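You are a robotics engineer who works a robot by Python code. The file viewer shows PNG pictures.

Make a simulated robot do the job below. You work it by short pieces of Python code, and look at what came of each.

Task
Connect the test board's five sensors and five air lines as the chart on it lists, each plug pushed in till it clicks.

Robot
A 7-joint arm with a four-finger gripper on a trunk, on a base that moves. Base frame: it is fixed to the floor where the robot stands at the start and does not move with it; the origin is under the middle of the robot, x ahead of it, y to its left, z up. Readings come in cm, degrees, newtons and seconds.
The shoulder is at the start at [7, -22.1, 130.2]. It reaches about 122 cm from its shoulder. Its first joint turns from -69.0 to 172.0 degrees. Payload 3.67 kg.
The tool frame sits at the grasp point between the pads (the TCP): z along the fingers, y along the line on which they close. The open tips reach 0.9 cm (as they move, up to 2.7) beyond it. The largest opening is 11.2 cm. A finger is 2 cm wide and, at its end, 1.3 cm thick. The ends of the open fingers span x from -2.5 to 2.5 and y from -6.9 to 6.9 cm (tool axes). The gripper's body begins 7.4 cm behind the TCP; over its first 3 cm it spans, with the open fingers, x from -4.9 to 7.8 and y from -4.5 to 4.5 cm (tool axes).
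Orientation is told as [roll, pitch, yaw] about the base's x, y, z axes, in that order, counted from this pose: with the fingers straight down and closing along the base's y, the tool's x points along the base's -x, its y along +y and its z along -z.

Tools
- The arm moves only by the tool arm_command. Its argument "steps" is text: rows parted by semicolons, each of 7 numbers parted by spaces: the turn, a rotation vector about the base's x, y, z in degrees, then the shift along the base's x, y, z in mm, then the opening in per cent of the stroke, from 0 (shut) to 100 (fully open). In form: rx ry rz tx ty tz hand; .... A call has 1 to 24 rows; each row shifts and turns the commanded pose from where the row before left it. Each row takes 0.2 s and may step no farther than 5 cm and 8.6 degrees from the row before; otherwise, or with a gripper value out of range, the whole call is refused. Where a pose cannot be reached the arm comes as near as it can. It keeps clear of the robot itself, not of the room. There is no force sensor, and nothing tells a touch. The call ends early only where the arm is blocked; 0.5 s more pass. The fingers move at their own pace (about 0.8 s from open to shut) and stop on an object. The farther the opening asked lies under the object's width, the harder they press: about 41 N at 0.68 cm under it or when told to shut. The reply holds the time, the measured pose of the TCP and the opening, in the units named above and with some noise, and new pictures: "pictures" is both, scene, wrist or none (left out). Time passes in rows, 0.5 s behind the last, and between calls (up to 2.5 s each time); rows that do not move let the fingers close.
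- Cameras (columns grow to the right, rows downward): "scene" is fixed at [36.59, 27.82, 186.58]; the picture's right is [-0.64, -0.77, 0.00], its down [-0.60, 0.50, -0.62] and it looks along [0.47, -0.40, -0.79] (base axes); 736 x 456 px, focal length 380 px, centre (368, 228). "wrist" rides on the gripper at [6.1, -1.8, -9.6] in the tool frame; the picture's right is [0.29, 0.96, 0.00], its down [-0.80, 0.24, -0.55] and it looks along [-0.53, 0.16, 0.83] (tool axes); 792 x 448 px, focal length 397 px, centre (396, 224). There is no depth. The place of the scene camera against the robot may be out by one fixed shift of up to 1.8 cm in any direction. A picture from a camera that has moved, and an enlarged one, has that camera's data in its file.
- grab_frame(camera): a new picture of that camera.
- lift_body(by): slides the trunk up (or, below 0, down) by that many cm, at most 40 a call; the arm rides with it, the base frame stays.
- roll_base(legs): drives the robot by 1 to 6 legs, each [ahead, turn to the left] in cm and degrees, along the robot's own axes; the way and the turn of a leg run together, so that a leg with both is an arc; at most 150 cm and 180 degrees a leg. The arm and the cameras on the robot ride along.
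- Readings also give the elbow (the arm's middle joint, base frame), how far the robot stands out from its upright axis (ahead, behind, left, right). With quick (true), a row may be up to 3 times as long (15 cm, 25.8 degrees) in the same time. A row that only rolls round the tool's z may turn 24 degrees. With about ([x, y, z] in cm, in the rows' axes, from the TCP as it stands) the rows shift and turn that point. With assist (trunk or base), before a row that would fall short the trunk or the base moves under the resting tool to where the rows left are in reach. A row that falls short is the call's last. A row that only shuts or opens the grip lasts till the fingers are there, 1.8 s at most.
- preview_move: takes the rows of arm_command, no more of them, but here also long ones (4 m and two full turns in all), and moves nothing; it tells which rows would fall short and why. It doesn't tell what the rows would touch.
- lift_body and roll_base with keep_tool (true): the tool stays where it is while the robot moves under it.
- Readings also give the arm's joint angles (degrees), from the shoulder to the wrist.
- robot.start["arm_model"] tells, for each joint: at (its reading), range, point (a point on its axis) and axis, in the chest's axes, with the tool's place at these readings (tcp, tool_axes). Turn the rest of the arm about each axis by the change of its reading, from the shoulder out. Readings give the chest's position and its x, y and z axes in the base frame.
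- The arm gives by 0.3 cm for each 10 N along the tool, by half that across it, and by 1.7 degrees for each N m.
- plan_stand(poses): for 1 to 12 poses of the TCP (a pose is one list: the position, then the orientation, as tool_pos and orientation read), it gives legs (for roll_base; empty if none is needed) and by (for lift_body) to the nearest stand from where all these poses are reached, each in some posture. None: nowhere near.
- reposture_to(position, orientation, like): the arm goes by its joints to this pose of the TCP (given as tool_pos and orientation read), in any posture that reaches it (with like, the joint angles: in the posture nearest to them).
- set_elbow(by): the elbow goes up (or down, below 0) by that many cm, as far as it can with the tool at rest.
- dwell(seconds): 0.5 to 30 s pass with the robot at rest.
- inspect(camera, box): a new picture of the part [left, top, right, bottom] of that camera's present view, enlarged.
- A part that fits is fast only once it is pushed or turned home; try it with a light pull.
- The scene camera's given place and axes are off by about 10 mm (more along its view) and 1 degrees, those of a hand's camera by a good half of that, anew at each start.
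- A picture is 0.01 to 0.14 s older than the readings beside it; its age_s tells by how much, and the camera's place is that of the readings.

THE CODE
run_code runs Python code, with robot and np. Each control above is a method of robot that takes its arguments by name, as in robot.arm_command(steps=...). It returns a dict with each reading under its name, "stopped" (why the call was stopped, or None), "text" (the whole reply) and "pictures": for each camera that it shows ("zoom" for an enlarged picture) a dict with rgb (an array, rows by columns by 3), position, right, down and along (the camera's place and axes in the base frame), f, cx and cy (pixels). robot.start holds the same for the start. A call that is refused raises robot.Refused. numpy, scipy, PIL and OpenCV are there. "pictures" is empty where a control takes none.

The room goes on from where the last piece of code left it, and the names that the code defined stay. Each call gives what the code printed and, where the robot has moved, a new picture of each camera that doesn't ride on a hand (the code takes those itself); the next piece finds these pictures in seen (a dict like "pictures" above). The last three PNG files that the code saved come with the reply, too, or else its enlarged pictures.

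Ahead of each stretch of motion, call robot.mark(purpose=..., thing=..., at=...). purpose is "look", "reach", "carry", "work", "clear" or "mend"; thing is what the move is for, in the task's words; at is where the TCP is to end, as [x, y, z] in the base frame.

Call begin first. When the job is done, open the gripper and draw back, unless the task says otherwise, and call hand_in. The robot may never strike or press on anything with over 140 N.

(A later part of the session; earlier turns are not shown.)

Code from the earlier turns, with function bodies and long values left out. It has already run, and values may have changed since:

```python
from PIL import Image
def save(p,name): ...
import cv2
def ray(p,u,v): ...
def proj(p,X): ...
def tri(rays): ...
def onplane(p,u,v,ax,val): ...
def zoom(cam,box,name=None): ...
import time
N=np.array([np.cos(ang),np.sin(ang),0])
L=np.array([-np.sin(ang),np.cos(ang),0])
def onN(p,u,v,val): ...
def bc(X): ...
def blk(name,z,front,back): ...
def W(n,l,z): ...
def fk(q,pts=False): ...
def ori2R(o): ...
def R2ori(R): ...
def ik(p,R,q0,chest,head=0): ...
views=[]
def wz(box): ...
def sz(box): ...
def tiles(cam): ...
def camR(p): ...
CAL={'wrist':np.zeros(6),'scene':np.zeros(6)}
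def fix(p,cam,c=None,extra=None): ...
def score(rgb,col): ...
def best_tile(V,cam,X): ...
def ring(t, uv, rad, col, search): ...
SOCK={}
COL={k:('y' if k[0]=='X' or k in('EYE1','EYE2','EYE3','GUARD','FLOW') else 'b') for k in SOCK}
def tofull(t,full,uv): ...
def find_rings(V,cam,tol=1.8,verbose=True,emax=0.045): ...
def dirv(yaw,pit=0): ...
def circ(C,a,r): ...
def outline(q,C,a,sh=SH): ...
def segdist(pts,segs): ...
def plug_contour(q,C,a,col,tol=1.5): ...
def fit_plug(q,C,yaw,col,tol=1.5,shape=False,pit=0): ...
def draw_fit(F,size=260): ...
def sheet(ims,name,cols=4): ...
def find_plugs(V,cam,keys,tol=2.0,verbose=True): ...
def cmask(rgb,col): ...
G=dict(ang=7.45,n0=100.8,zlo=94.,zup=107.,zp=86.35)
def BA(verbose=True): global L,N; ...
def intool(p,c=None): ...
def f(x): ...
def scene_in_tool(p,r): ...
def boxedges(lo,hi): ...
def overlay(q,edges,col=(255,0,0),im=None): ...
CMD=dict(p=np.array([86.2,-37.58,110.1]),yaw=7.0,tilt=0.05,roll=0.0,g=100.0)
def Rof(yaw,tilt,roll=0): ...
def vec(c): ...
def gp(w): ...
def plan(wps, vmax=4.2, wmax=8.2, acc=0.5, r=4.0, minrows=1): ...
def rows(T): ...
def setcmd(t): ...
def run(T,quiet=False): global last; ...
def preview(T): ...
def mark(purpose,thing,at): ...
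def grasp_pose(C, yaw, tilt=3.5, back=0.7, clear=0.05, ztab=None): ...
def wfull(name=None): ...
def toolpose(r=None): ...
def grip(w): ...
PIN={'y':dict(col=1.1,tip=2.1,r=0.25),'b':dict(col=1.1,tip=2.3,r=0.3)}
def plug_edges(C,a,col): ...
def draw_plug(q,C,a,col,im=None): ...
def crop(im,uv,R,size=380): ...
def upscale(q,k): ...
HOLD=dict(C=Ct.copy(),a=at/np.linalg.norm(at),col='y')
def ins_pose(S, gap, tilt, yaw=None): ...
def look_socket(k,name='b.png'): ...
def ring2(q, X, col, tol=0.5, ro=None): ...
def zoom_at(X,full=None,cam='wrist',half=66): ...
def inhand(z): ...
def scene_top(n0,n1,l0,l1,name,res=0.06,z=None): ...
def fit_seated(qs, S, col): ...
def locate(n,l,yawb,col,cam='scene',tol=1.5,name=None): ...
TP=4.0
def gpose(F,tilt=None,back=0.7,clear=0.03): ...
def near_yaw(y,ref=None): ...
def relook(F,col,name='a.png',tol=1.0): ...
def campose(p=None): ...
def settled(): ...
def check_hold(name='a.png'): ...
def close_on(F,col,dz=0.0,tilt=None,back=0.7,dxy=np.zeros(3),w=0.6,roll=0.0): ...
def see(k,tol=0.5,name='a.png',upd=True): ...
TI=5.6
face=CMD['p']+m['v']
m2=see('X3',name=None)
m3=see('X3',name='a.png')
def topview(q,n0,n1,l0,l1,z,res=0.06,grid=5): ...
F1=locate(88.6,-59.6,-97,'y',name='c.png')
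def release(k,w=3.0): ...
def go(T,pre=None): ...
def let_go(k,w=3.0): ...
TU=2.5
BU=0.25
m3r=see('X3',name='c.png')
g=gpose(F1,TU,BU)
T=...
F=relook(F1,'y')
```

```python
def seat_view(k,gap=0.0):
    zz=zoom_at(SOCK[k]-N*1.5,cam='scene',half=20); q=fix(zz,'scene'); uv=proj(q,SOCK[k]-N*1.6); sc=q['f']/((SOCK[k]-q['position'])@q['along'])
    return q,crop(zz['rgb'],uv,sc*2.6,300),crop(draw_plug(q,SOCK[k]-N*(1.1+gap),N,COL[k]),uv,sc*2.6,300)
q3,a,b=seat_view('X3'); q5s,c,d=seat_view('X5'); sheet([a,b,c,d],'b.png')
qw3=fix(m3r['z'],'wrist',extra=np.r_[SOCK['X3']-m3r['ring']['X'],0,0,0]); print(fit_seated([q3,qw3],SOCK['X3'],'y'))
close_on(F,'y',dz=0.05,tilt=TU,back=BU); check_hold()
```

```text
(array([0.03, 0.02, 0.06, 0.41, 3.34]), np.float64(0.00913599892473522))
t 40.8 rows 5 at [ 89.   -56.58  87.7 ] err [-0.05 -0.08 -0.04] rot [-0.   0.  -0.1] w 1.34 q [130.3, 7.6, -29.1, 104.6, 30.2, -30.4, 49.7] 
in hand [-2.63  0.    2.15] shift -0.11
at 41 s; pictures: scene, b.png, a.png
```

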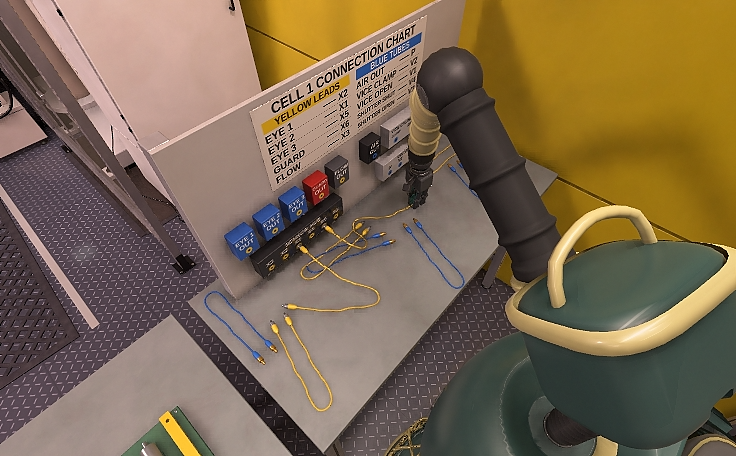

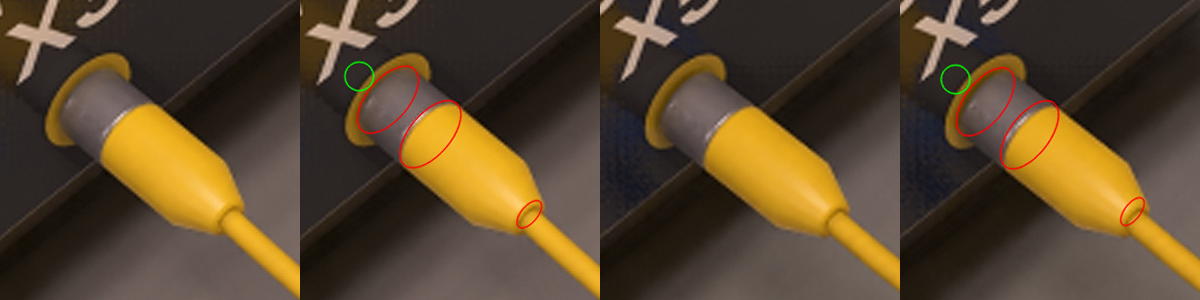

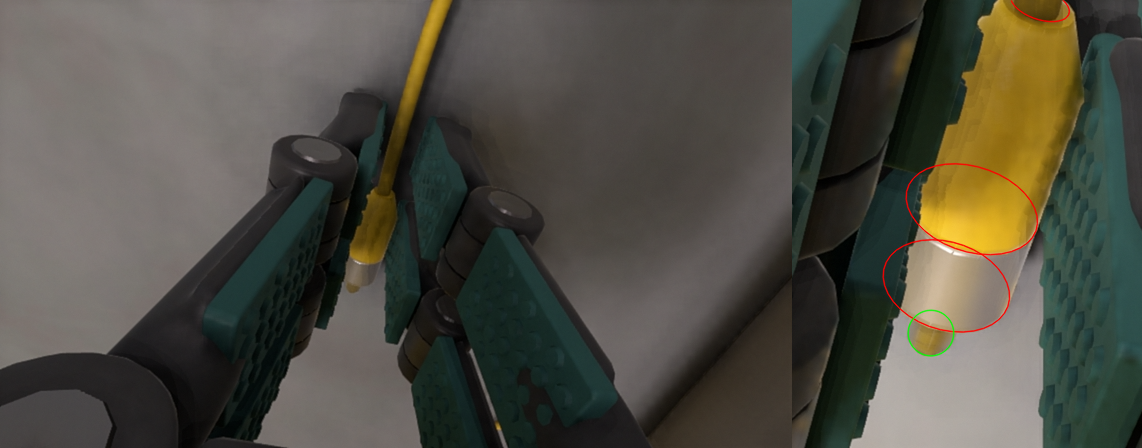

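```python
pre=ins_pose(SOCK['EYE3'],0.6,TU+0.5)+[0,0,0.1]; mark('carry','yellow lead plug to EYE 3',pre)
T=plan([dict(p=CMD['p']+[0,0,14]-N*2,yaw=CMD['yaw']+10,r=8),dict(p=W(76,-32,121),yaw=G['ang']-35,r=10),dict(p=W(76,-11,119),yaw=G['ang'],tilt=TU+0.5,r=10),dict(p=pre-N*4,r=3),dict(p=pre)],vmax=4.6); preview(T); r=run(T)
m=see('EYE3'); wfull('b.png')
```

```text
21 every row is in reach
t 49.4 rows 21 at [ 95.41 -15.84 108.25] err [-0.02 -0.08 -0.25] rot [0.3  0.1  0.15] w 1.4 q [130.3, 34.2, 51.3, 107.2, -63.7, -68.1, 56.3] 
EYE3 tip->hole [0.73, 0.09, 0.05] r 0.944 frac 0.41 slip -0.03 gap if in 1.78 side 0.1 ring off [0.03 0.05] lag [ 0.04 -0.06 -0.22]
at 50 s; pictures: scene, a.png, b.png
```

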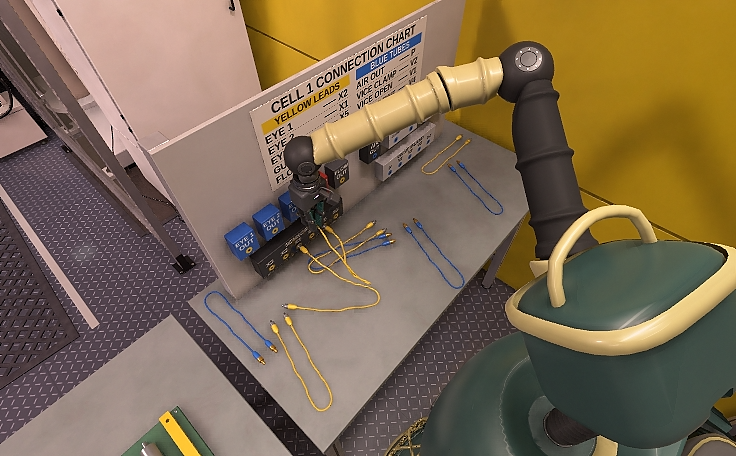

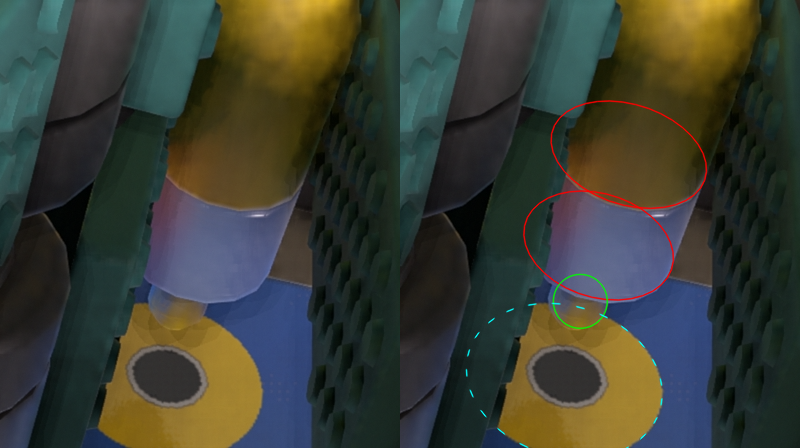

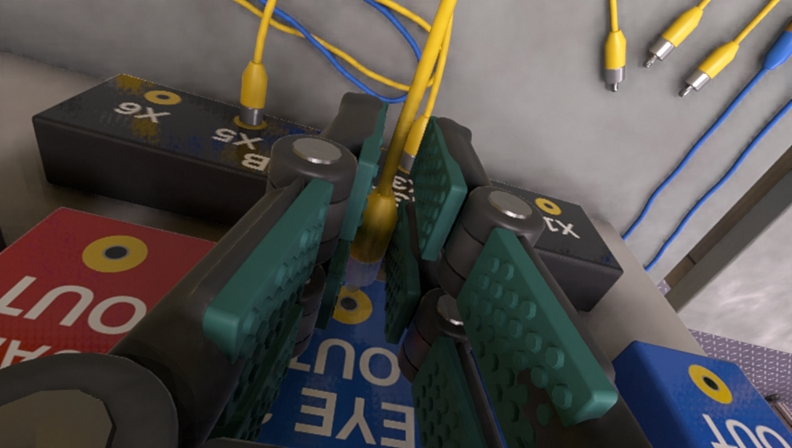

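```python
def all_rings(full,target=None,verbose=True):
    qf=fix(full,'wrist'); H,Wd=full['rgb'].shape[:2]; obs={}; txt=[]
    for k,X in SOCK.items():
        dpt=(X-qf['position'])@qf['along']
        if dpt<3 or dpt>45: continue
        uv=proj(qf,X)
        if not(8<uv[0]<Wd-8 and 8<uv[1]<H-8): continue
        u,v=int(uv[0]),int(uv[1]); rr=max(3,int(qf['f']/dpt*1.1))
        if cmask(full['rgb'][max(0,v-rr):v+rr,max(0,u-rr):u+rr],COL[k]).mean()<0.04: continue
        zz=zoom_at(X,full); q=fix(zz,'wrist')
        try: R_=ring2(q,X,COL[k],0.4)
        except Exception: continue
        ok=(R_['frac']>0.7 or (k==target and R_['frac']>0.3)) and abs(R_['r']-0.957)<0.025
        txt.append('%s r%.3f f%.2f%s'%(k,R_['r'],R_['frac'],'' if ok else ' (no)'))
        if ok: obs[k]=tofull(zz,full,proj(q,R_['X']))
    if verbose: print(txt)
    return obs
def aim(k,m):
    full=m['full']; V=dict(r=last,full=full,obs=all_rings(full,k)); V['obs'][k]=m['uv']; views.append(V)
    import io,contextlib
    with contextlib.redirect_stdout(io.StringIO()): BA(False)
    q=fix(full,'wrist',extra=V['d']); qi=intool(full); depth=(onN(q,*m['uv'],G['n0'])-q['position'])@q['along']
    o,d=ray(qi,*m['uv']); St=o+d*depth/(d@qi['along']); tip=HOLD['C']+HOLD['a']*(m['sh']+PIN[HOLD['col']]['tip'])
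    v=Rof(CMD['yaw'],CMD['tilt'],CMD['roll'])@(St-tip); print('aim',bc(v),'d',V['d'],'cal',CAL['wrist'],{a:round(float(b),2) for a,b in G.items()}); return v
t0=time.time(); v=aim('EYE3',m); print(time.time()-t0)
```

```text
['X1 r0.945 f1.00', 'X3 r0.846 f0.22 (no)', 'X5 r0.944 f0.72', 'X6 r0.947 f1.00', 'EYE1 r0.941 f1.00', 'EYE3 r0.944 f0.57', 'GUARD r0.946 f1.00']
aim [0.7  0.09 0.07] d [-0.03 -0.02  0.02 -0.    0.01  0.02] cal [ 0.38  0.18  0.66  0.94 -0.13 -0.25] {'ang': 7.9, 'n0': 100.95, 'zlo': 93.37, 'zup': 106.37, 'zp': 85.65}
11.103843688964844
at 50 s; pictures: 272_zoom.png, 273_zoom.png, 274_zoom.png
```

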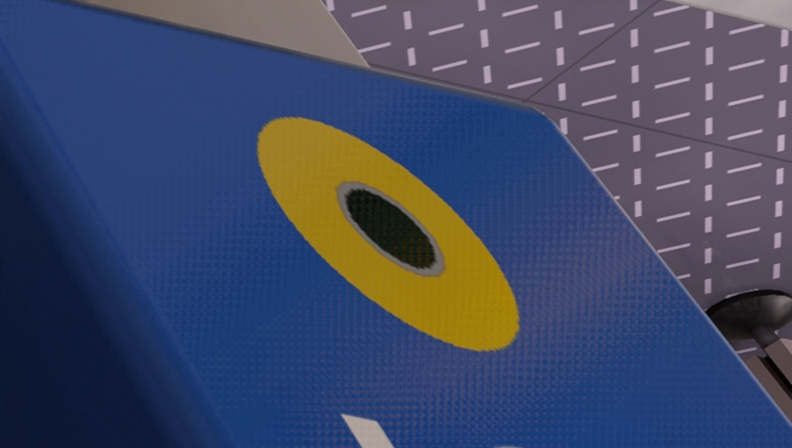

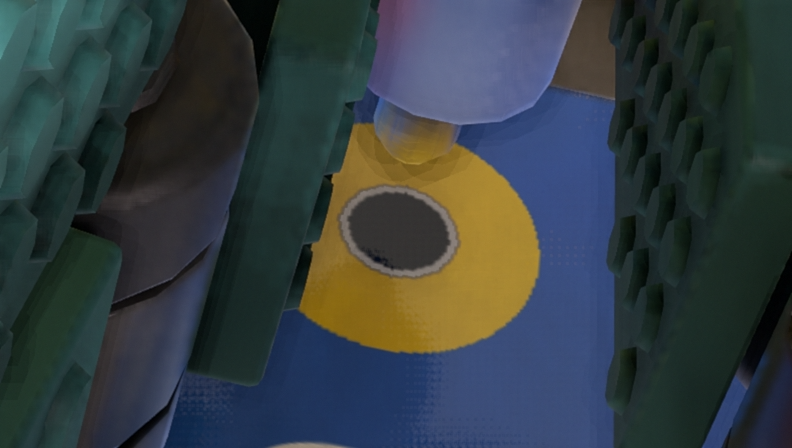

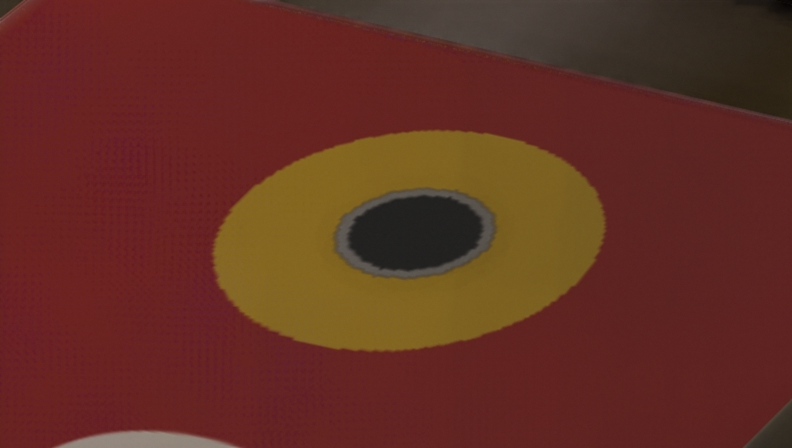

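```python
def push(k,v,over=0.65,pull=0.38,first=0.55):
    global face
    Lp=PIN[HOLD['col']]['tip']-1.1
    face=CMD['p']+v; mark('work','push the plug into '+k,face+N*Lp)
    run(plan([dict(p=face-N*0.3,r=0.1),dict(p=face+N*first)],vmax=0.45,acc=1)); m1=see(k,name=None)
    if m1['gap']>Lp-0.17 or m1['sh']<-0.15:
        Image.fromarray(m1['img']).save('a.png'); print('NOT ENTERED'); return m1
    return home(k,m1,over,pull)
def home(k,m1,over=0.65,pull=0.38):
    Lp=PIN[HOLD['col']]['tip']-1.1
    run(plan([dict(p=face+N*(Lp+over))],vmax=0.4,acc=1)); m2=see(k,name=None)
    if m2['gap']>0.17:
        Image.fromarray(np.hstack([m1['img'][:,400:],m2['img']])).save('a.png'); print('NOT HOME'); return m2
    run(plan([dict(p=face+N*(Lp-m2['sh']-max(0,m2['gap'])*0.5-pull))],vmax=0.55,acc=1)); m3=see(k,name=None)
    Image.fromarray(np.hstack([m1['img'][:,400:],m2['img'][:,400:],m3['img'][:,:400]])).save('a.png')
    print('HOLDS' if m3['gap']-m2['gap']<0.07 else 'CAME LOOSE',round(m3['gap']-m2['gap'],3)); return m3
m=push('EYE3',(v+m['v'])/2)
scene_top(70,106,-55,5,'b.png')
```

```text
t 51.0 rows 4 at [ 96.46 -15.7  108.42] err [-0.25 -0.14 -0.14] rot [0.2  0.1  0.15] w 1.4 q [129.8, 33.4, 51.2, 105.4, -63.2, -68.3, 55.2] 
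EYE3 tip->hole [-0.28, -0.02, -0.09] r 0.963 frac 0.42 slip -0.03 gap if in 0.63 side -0.03 ring off [-0.03 -0.06] lag [-0.3  -0.09 -0.14]
t 52.1 rows 4 at [ 97.06 -15.5  108.51] err [-0.74  0.06 -0.05] rot [-0.2   0.9  -0.17] w 1.33 q [128.8, 32.9, 51.9, 103.8, -62.7, -69.6, 54.6] 
EYE3 tip->hole [-0.84, -0.0, -0.13] r 0.962 frac 0.41 slip -0.04 gap if in 0.05 side -0.02 ring off [-0.06 -0.04] lag [-0.8  -0.1  -0.03]
t 52.9 rows 3 at [ 97.   -15.75 108.43] err [ 0.21 -0.18 -0.13] rot [-0.1  -0.2  -0.17] w 1.33 q [129.5, 33.3, 51.5, 105.0, -63.6, -68.4, 55.6] 
EYE3 tip->hole [-0.82, -0.0, -0.12] r 0.965 frac 0.41 slip -0.04 gap if in 0.07 side -0.02 ring off [-0.01 -0.04] lag [ 0.14 -0.05 -0.09]
HOLDS 0.019
at 53 s; pictures: scene, a.png, b.png
```

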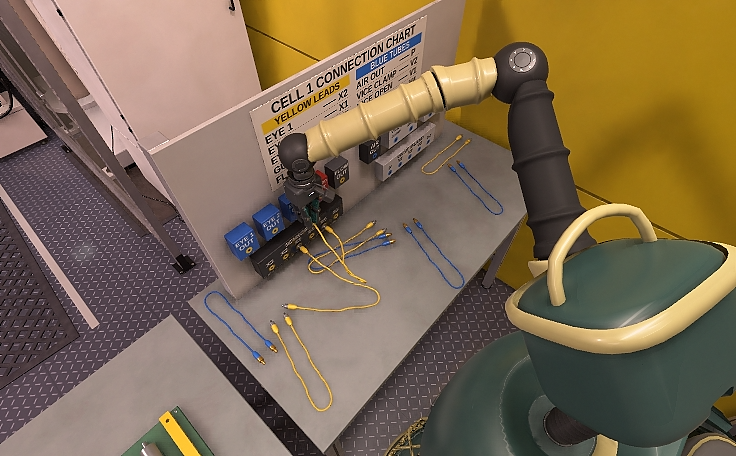

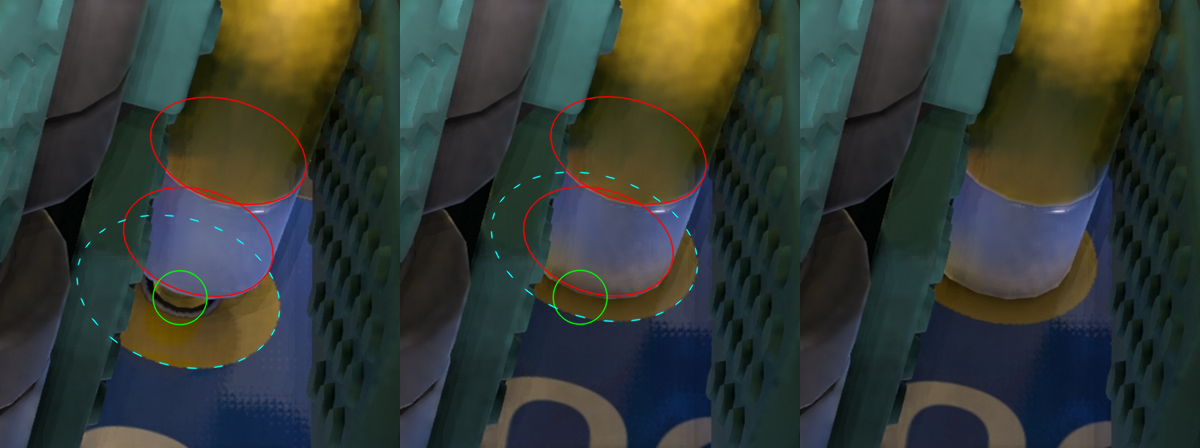

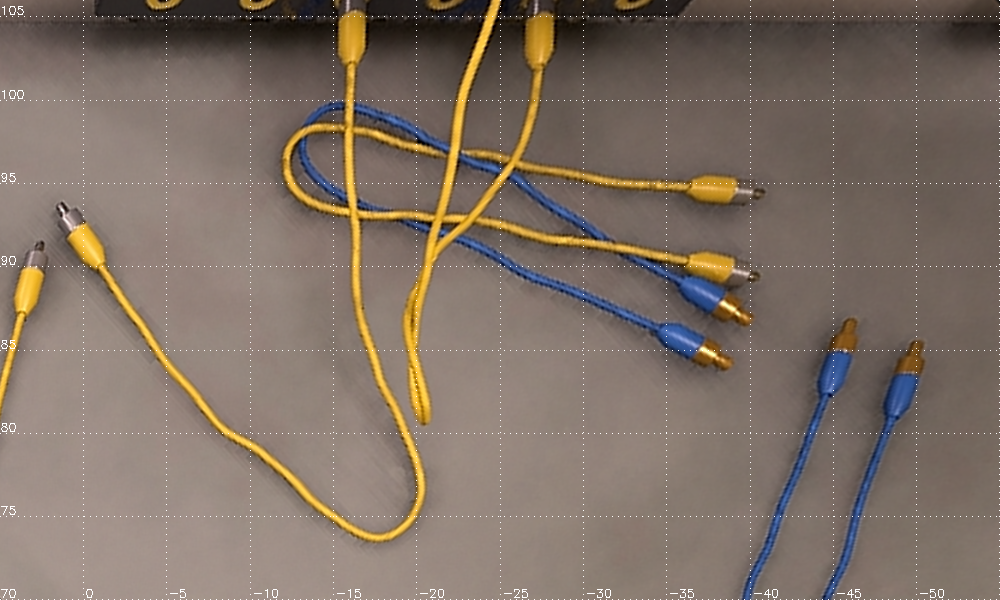

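```python
F1=locate(94.6,-39.3,-93,'y')
def gpose(F,tilt=None,back=0.7,clear=0.0):
    return grasp_pose(np.r_[F['C'][:2],G['zp']],F['yaw'],TP if tilt is None else tilt,back,clear,G['zp']-0.69)
def close_on(F,col,dz=0.05,tilt=None,back=0.7,dxy=np.zeros(3),w=0.6):
    tilt=TP if tilt is None else tilt
    g0=gpose(F,tilt,back); g=g0+[0,0,dz]+dxy
    T=plan([dict(p=g,yaw=near_yaw(F['yaw']),tilt=tilt)],vmax=2.0,acc=0.6); t=T[-1].copy(); t[6]=gp(w)
    r=run(np.vstack([T,t])); zt_=(r['tool_pos'][2]+campose()[0][2])/2
    th=np.radians(tilt); a=np.array([-np.cos(th),0,np.sin(th)])
    HOLD.update(C=Rof(CMD['yaw'],tilt).T@(np.r_[F['C'][:2],G['zp']-0.05]-np.r_[g0[:2],zt_]),a=a,col=col,tilt=tilt); HOLD['C'][1]=0
    return r
let_go('EYE3')
g=gpose(F1); mark('reach','yellow lead plug',g)
T=plan([dict(p=CMD['p']+[0,0,4.5]-N*3,r=3),dict(p=W(89,-36,110),yaw=F1['yaw']+40,tilt=TP,r=7),dict(p=g+[0,0,8]-N*1.5,yaw=F1['yaw'],r=3),dict(p=g+[0,0,3.5])]); preview(T); r=run(T)
F=relook(F1,'y'); e=settled()
```

```text
scene C [ 94.45 -38.62] dir -95.8 R 0.661 err 0.009
t 53.8 rows 1 at [ 96.83 -15.61 108.41] err [ 0.05 -0.05 -0.15] rot [ 0.   -0.3   0.14] w 2.94 q [129.5, 33.3, 51.5, 105.2, -63.7, -68.3, 55.4] 
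16 every row is in reach
t 57.5 rows 16 at [ 94.52 -35.27  91.17] err [-0.27  0.01 -0.01] rot [0.01 0.1  0.08] w 2.94 q [129.3, 40.4, 28.1, 107.6, -70.0, -55.3, 139.6] 
wrist C [ 94.36 -38.7 ] moved [-0.09 -0.08] dir -96.0 R 0.699 err 0.008
settled err [-0.23  0.01 -0.07] rot [-0.06  0.07  0.06]
at 57 s; pictures: scene, a.png
```

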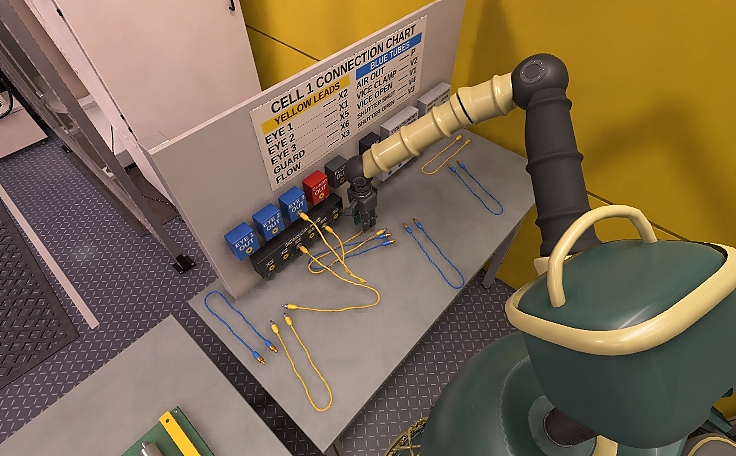

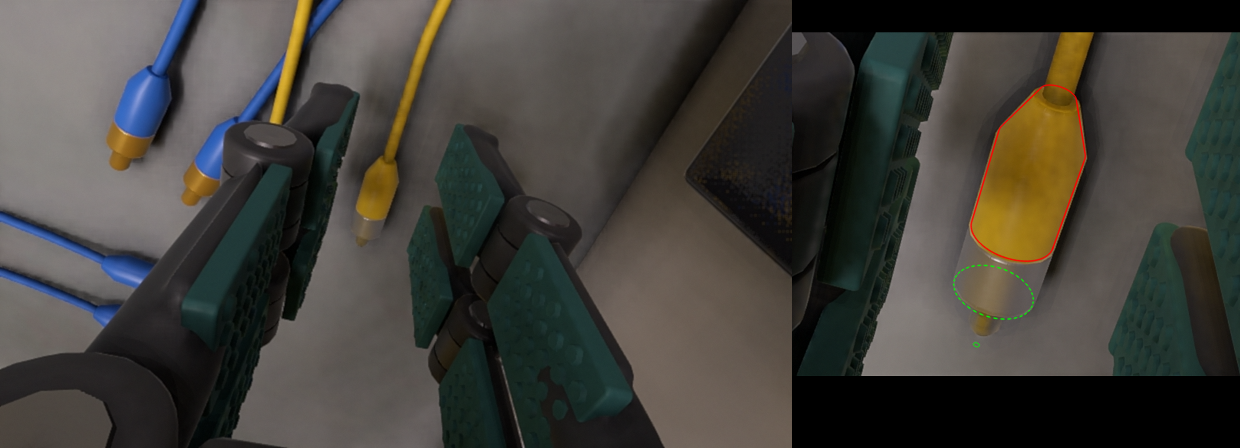

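```python
close_on(F,'y',dxy=N*0.1); check_hold('c.png')
def box_clear(tilt):
    R=Rof(G['ang'],tilt); col=R@(HOLD['C']+HOLD['a']*1.1); return (col-R@np.array([-4.9,0,-8.5]))@N
print('box clearance',box_clear(TI-0.8))
assert 1.25<last['grip_width']<1.5
pre=ins_pose(SOCK['X6'],0.6,TI)+[0,0,0.15]; mark('carry','yellow lead plug to X6',pre)
T=plan([dict(p=CMD['p']+[0,0,7]-N*2.5,yaw=CMD['yaw']+30,r=4),dict(p=pre-N*4.5-L*1,yaw=G['ang']-5,tilt=TI,r=2.5),dict(p=pre,yaw=G['ang'])],vmax=3,acc=0.45); preview(T); r=run(T)
m=see('X6'); wfull('b.png')
```

```text
t 59.5 rows 5 at [ 94.95 -35.3   87.83] err [0.14 0.06 0.1 ] rot [0.21 0.08 0.16] w 1.4 q [126.2, 39.8, 27.8, 106.6, -71.5, -52.8, 140.3] 
in hand [-3.27  0.    2.47] shift 0.09
box clearance 0.3939124401646904
15 every row is in reach
t 63.0 rows 15 at [ 94.82 -28.67  95.3 ] err [ 0.07 -0.01 -0.31] rot [ 0.1  -0.3  -0.19] w 1.4 q [127.5, 43.9, 39.2, 111.9, -76.8, -57.3, 53.2] 
X6 tip->hole [0.55, 0.05, 0.06] r 0.946 frac 0.55 slip 0.01 gap if in 1.6 side 0.05 ring off [0.08 0.18] lag [ 0.17  0.06 -0.15]
at 63 s; pictures: scene, c.png, a.png, b.png
```

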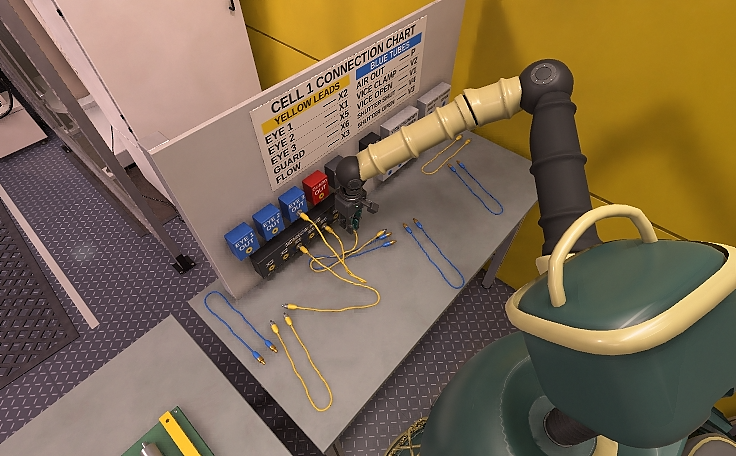

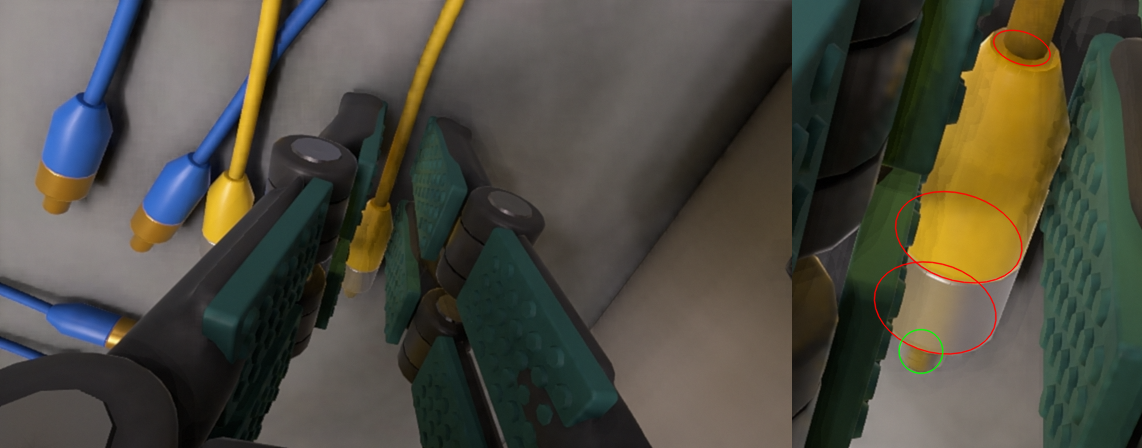

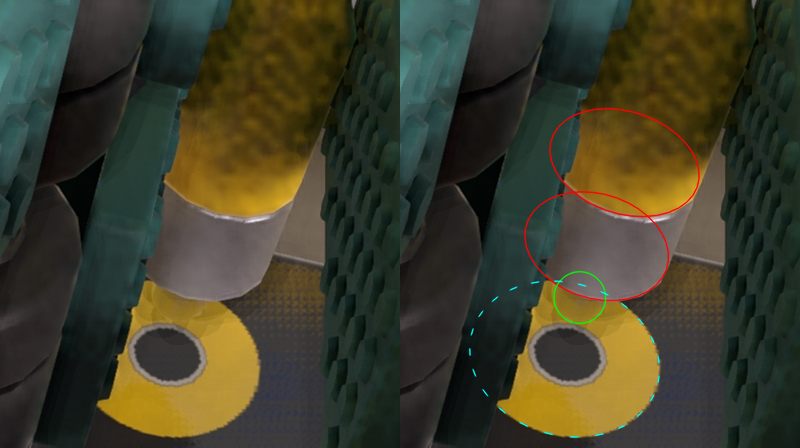

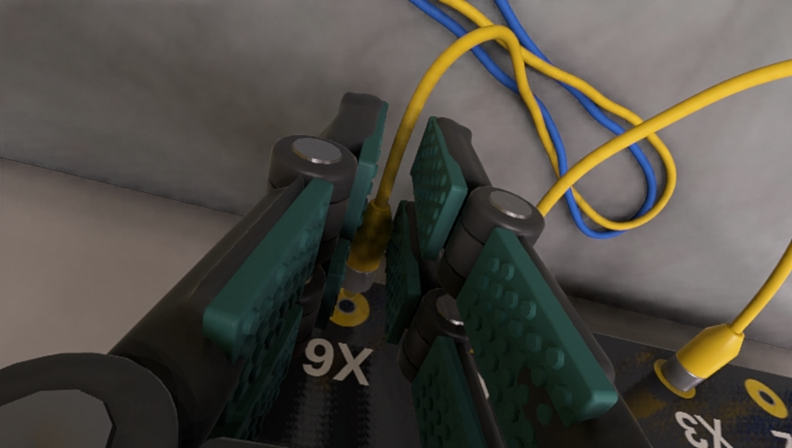

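```python
def close_on(F,col,dz=0.08,tilt=None,back=0.7,dxy=np.zeros(3),w=0.6):
    tilt=TP if tilt is None else tilt
    g0=gpose(F,tilt,back); g=g0+[0,0,dz]+dxy
    T=plan([dict(p=g,yaw=near_yaw(F['yaw']),tilt=tilt)],vmax=2.0,acc=0.6); t=T[-1].copy(); t[6]=gp(w)
    r=run(np.vstack([T,t])); zt_=(r['tool_pos'][2]+campose()[0][2])/2
    th=np.radians(tilt); a=np.array([-np.cos(th),0,np.sin(th)])
    Ct=Rof(CMD['yaw'],tilt).T@(np.r_[F['C'][:2],G['zp']-0.03]-np.r_[g0[:2],zt_]); Ct[1]=0
    zt2=2.72-0.7+(2.5-Ct[0])*np.sin(th); print('in-hand z measured',round(Ct[2],2),'if tips on table',round(zt2,2))
    Ct[2]=zt2+0.4*(Ct[2]-zt2) if Ct[2]<zt2+0.15 else Ct[2]-0.09
    HOLD.update(C=Ct,a=a,col=col,tilt=tilt); return r
HOLD['C'][2]=2.43; check_hold(None); m=see('X6',name=None); v=aim('X6',m)
m=push('X6',(v+m['v'])/2,over=0.6,pull=0.42)
scene_top(70,106,-55,5,'b.png')
```

```text
in hand [-3.24  0.    2.43] shift -0.03
X6 tip->hole [0.61, 0.05, 0.03] r 0.946 frac 0.56 slip 0.0 gap if in 1.62 side 0.05 ring off [0.09 0.19] lag [ 0.16  0.07 -0.16]
['X2 r0.947 f1.00', 'X3 r0.946 f0.71', 'X6 r0.945 f0.56']
aim [0.56 0.06 0.06] d [-0.06 -0.06 -0.04 -0.01  0.04  0.  ] cal [ 0.38  0.16  0.62  0.9  -0.1  -0.27] {'ang': 7.91, 'n0': 100.95, 'zlo': 93.43, 'zup': 106.41, 'zp': 85.7}
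t 64.7 rows 4 at [ 95.61 -28.59  95.53] err [-0.27  0.03 -0.12] rot [-0.  -0.  -0.2] w 1.4 q [127.1, 43.3, 39.4, 110.6, -75.9, -57.4, 52.2] 
X6 tip->hole [-0.29, -0.01, 0.03] r 0.959 frac 0.42 slip -0.01 gap if in 0.75 side -0.0 ring off [-0.06  0.01] lag [-0.19 -0.04 -0.2 ]
t 65.9 rows 4 at [ 96.41 -28.65  95.64] err [-0.52 -0.03 -0.01] rot [-0.1   0.5  -0.11] w 1.4 q [126.6, 42.5, 39.6, 109.1, -74.8, -57.8, 51.2] 
X6 tip->hole [-0.99, 0.01, -0.04] r 0.961 frac 0.41 slip -0.01 gap if in -0.0 side 0.0 ring off [-0.09 -0.04] lag [-0.53 -0.07 -0.12]
t 66.9 rows 3 at [ 96.34 -28.69  95.45] err [ 0.42 -0.07 -0.2 ] rot [ 0.1  -0.4  -0.19] w 1.4 q [127.2, 42.9, 39.1, 110.1, -75.9, -56.8, 52.1] 
X6 tip->hole [-0.88, 0.0, -0.01] r 0.962 frac 0.42 slip -0.01 gap if in 0.14 side 0.0 ring off [-0.06 -0.04] lag [ 0.32 -0.07 -0.23]
CAME LOOSE 0.14
at 67 s; pictures: scene, a.png, b.png
```

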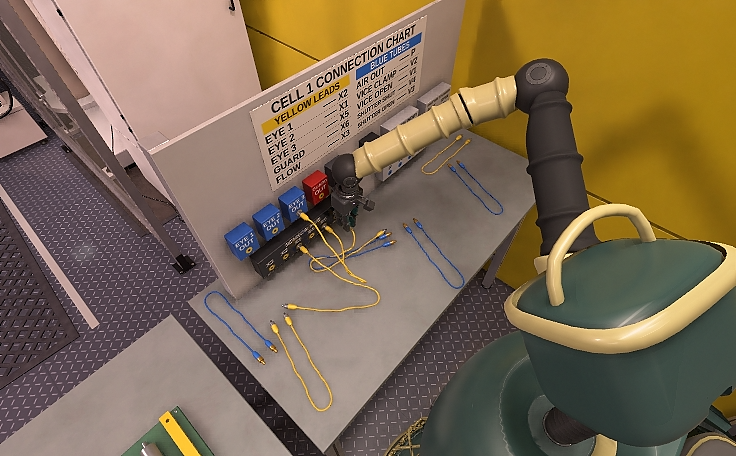

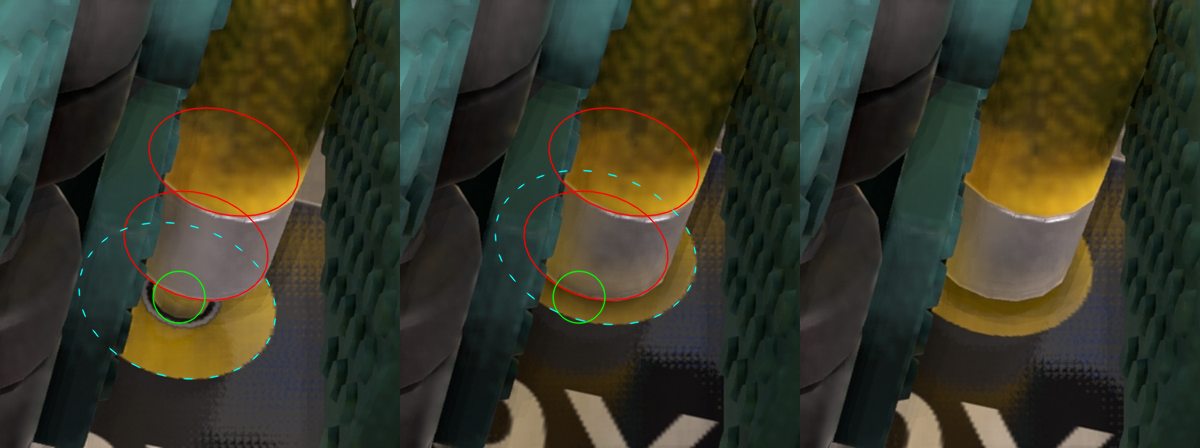

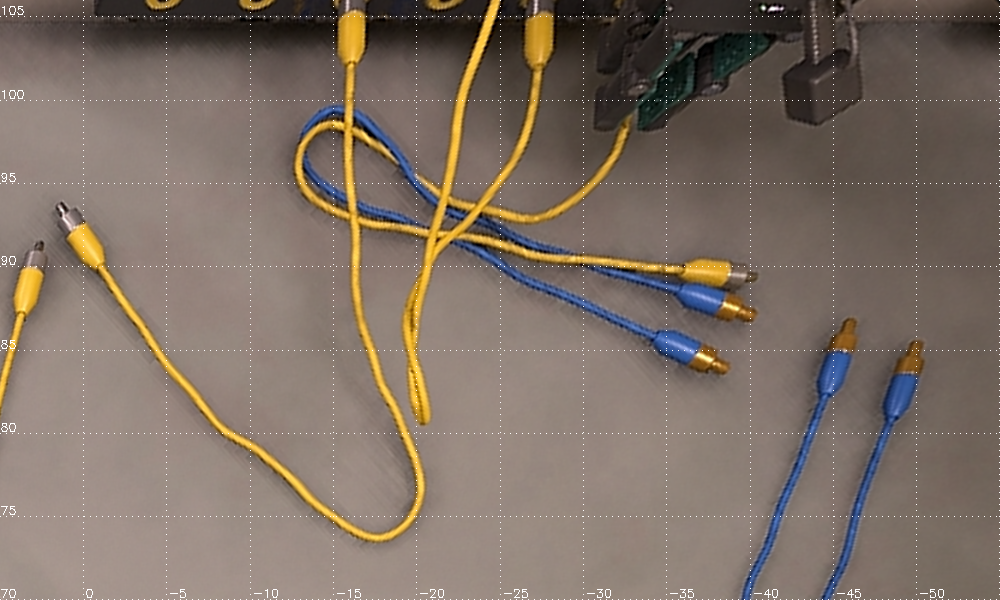

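```python
r=run(plan([dict(p=CMD['p']-N*0.2+[0,0,0.05])],vmax=0.3,acc=1)); m4=see('X6',name='a.png')
```

```text
t 67.5 rows 2 at [ 96.03 -28.62  95.57] err [ 0.31 -0.   -0.13] rot [ 0.1  -0.3  -0.09] w 1.4 q [127.1, 43.4, 39.6, 110.4, -76.2, -57.4, 52.1] 
X6 tip->hole [-0.59, 0.03, -0.09] r 0.976 frac 0.41 slip -0.0 gap if in 0.34 side 0.02 ring off [-0.05 -0.34] lag [ 0.12 -0.1  -0.38]
at 67 s; pictures: scene, a.png
```

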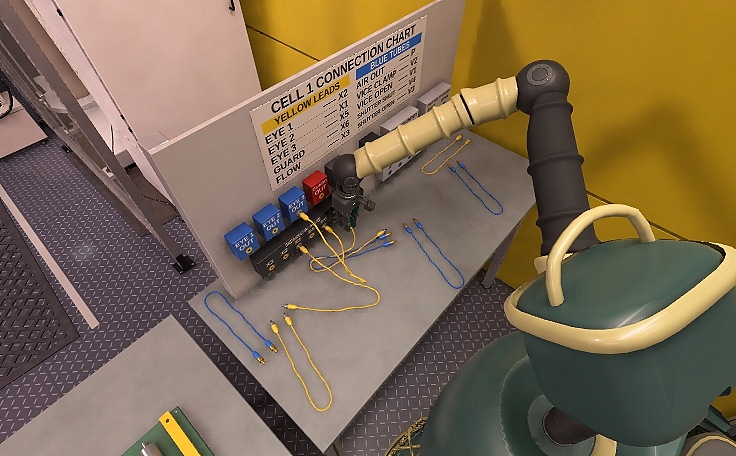

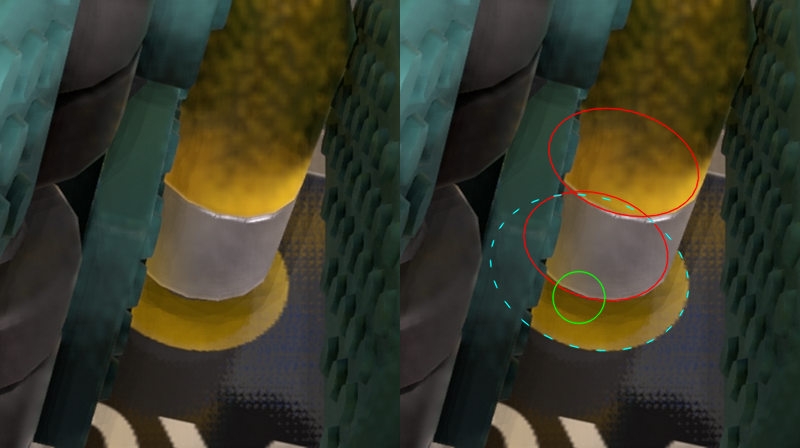

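```python
mark('mend','press the plug home in X6 again',face+N*1.0)
r=run(plan([dict(p=face+N*1.9+[0,0,0.03])],vmax=0.4,acc=1)); m2=see('X6',name=None)
r=run(plan([dict(p=face+N*0.72+[0,0,0.08])],vmax=0.45,acc=1)); m3=see('X6',name=None)
Image.fromarray(np.hstack([m2['img'],m3['img'][:,:400]])).save('a.png')
```

```text
t 68.8 rows 5 at [ 96.59 -28.57  95.59] err [-0.64  0.05 -0.09] rot [-0.2   1.   -0.22] w 1.4 q [126.4, 42.5, 39.9, 108.5, -74.1, -58.3, 50.5] 
X6 tip->hole [-1.07, 0.02, 0.0] r 0.957 frac 0.41 slip -0.09 gap if in -0.04 side 0.02 ring off [-0.09  0.03] lag [-0.63 -0.09 -0.12]
t 69.9 rows 4 at [ 96.33 -28.49  95.37] err [ 0.27  0.13 -0.36] rot [ 0.2  -0.3  -0.08] w 1.4 q [127.2, 42.9, 39.2, 109.9, -75.6, -57.1, 51.7] 
X6 tip->hole [-0.85, 0.03, -0.07] r 0.963 frac 0.43 slip -0.09 gap if in 0.1 side 0.03 ring off [-0.03 -0.04] lag [ 0.25 -0.07 -0.21]
at 70 s; pictures: scene, a.png
```

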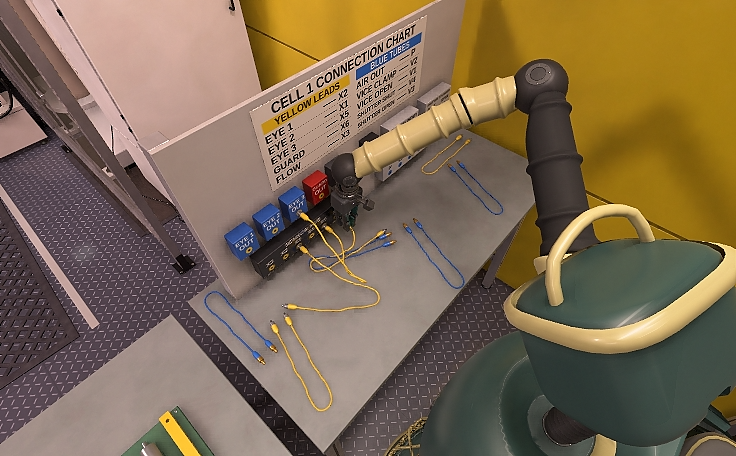

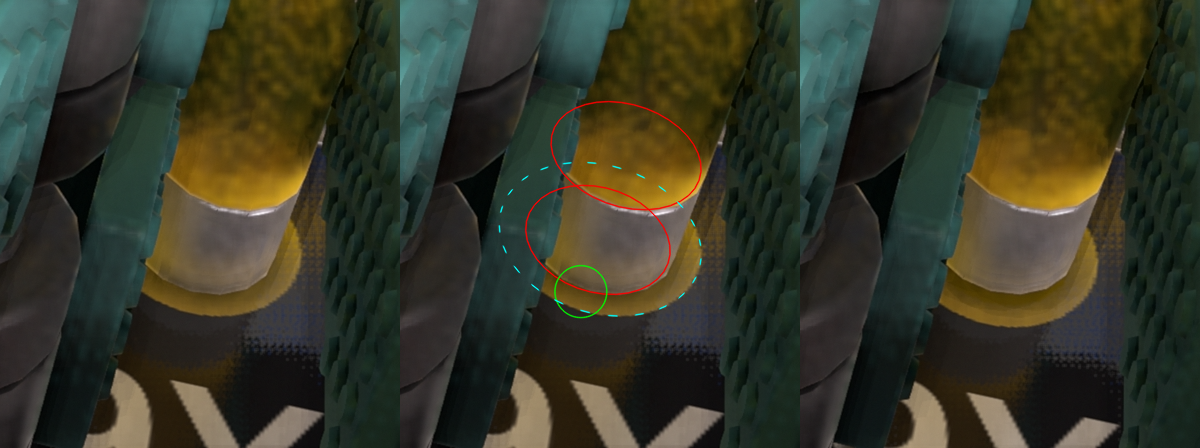

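```python
def settle_release(k,m3,w=3.0,press=0.3):
    Lp=PIN[HOLD['col']]['tip']-1.1
    T=plan([dict(p=face+N*(Lp-m3['sh']+press))],vmax=0.45,acc=1); run(T); mm=see(k,name=None)
    let_go(k,w); return mm
mm=settle_release('X6',m3); m6r=see('X6',name='a.png')
scene_top(78,100,-48,-24,'b.png',res=0.035); F1=locate(89.6,-38.8,-93,'y'); F2=locate(87.7,-38.4,-104,'b'); F3=locate(84.8,-36.8,-112,'b')
```

```text
t 70.5 rows 3 at [ 96.33 -28.49  95.41] err [-0.4   0.13 -0.24] rot [-0.1   0.   -0.21] w 1.4 q [127.0, 42.6, 39.3, 109.4, -74.9, -57.3, 51.2] 
X6 tip->hole [-0.86, 0.03, -0.06] r 0.969 frac 0.43 slip -0.09 gap if in 0.11 side 0.02 ring off [ 0.07 -0.11] lag [-0.45  0.03 -0.14]
t 71.4 rows 1 at [ 96.69 -28.72  95.53] err [-0.04 -0.1  -0.12] rot [-0.1   0.1  -0.11] w 2.98 q [126.3, 42.9, 40.0, 109.1, -75.2, -57.9, 51.1] 
X6 tip->hole [-0.87, -0.0, -0.05] r 0.953 frac 0.71 slip -0.33 gap if in 0.1 side -0.0 ring off [0.02 0.03] lag [-0.07  0.03 -0.12]
scene C [ 89.47 -38.26] dir -96.2 R 0.649 err 0.018
scene C [ 87.7  -37.85] dir -109.2 R 0.663 err 0.011
scene C [ 84.74 -36.36] dir -114.7 R 0.671 err 0.008
at 71 s; pictures: scene, a.png, b.png
```

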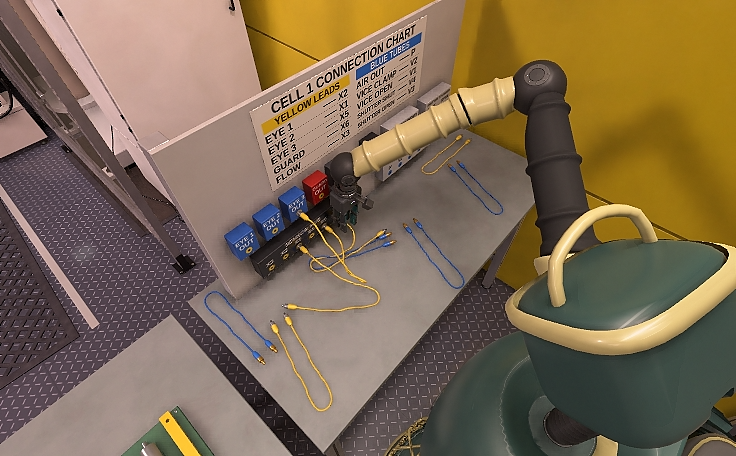

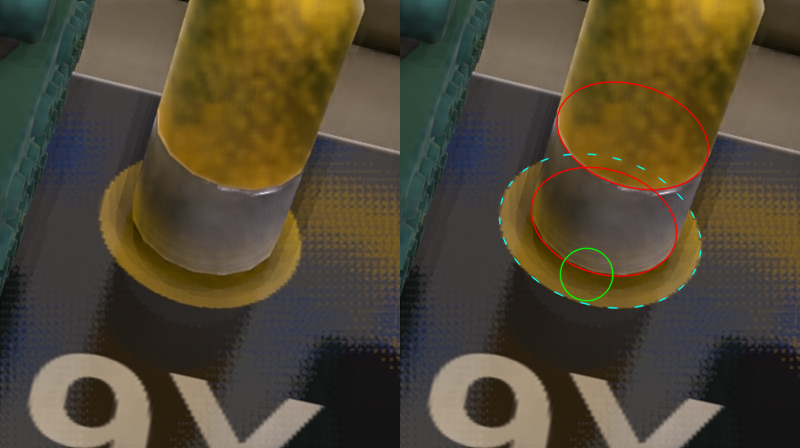

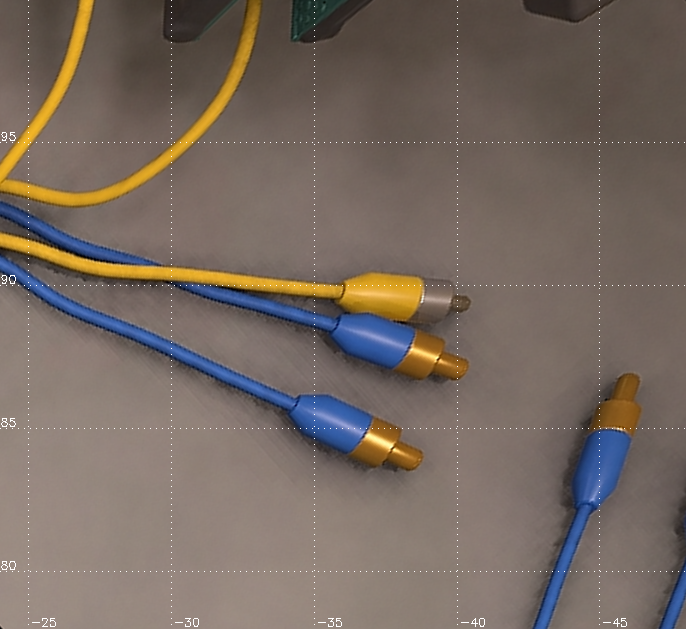

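```python
mark('mend','draw the plug clear of X6 and press it home again',CMD['p']-N*2)
T=plan([dict(p=CMD['p']-N*0.5+[0,0,0.0],tilt=6.6)],vmax=0.5,acc=1); t=T[-1].copy(); t[6]=gp(0.6); run(np.vstack([T,t]))
HOLD['C']=HOLD['C']+HOLD['a']*inhand(wz([290,190,420,320])); ma=see('X6',name=None)
r=run(plan([dict(p=CMD['p']-N*1.55,r=0.1),dict(p=CMD['p']-N*1.6,tilt=5.6)],vmax=0.5,acc=1)); m=see('X6',name=None)
Image.fromarray(np.vstack([ma['img'],m['img']])).save('a.png'); check_hold('b.png'); print(box_clear(4.8))
```

```text
t 72.6 rows 3 at [ 96.13 -28.72  95.52] err [-0.1  -0.11 -0.13] rot [ 0.1  -0.   -0.09] w 1.42 q [127.0, 43.4, 39.4, 110.4, -76.8, -56.8, 52.5] 
X6 tip->hole [-0.84, 0.06, -0.14] r 0.963 frac 0.43 slip 0.0 gap if in 0.05 side 0.05 ring off [ 0.04 -0.03] lag [-0.09 -0.02 -0.14]
t 74.1 rows 5 at [ 94.56 -28.48  95.62] err [-0.07  0.14 -0.03] rot [-0.1   0.   -0.01] w 1.42 q [128.1, 43.6, 38.8, 112.2, -76.4, -57.3, 53.2] 
X6 tip->hole [0.86, -0.08, -0.26] r 0.966 frac 0.5 slip 0.0 gap if in 1.53 side -0.11 ring off [-0.02 -0.1 ] lag [-0.19  0.07  0.04]
in hand [-3.27  0.    2.43] shift 0.0
0.39025357906458535
at 74 s; pictures: scene, a.png, b.png
```

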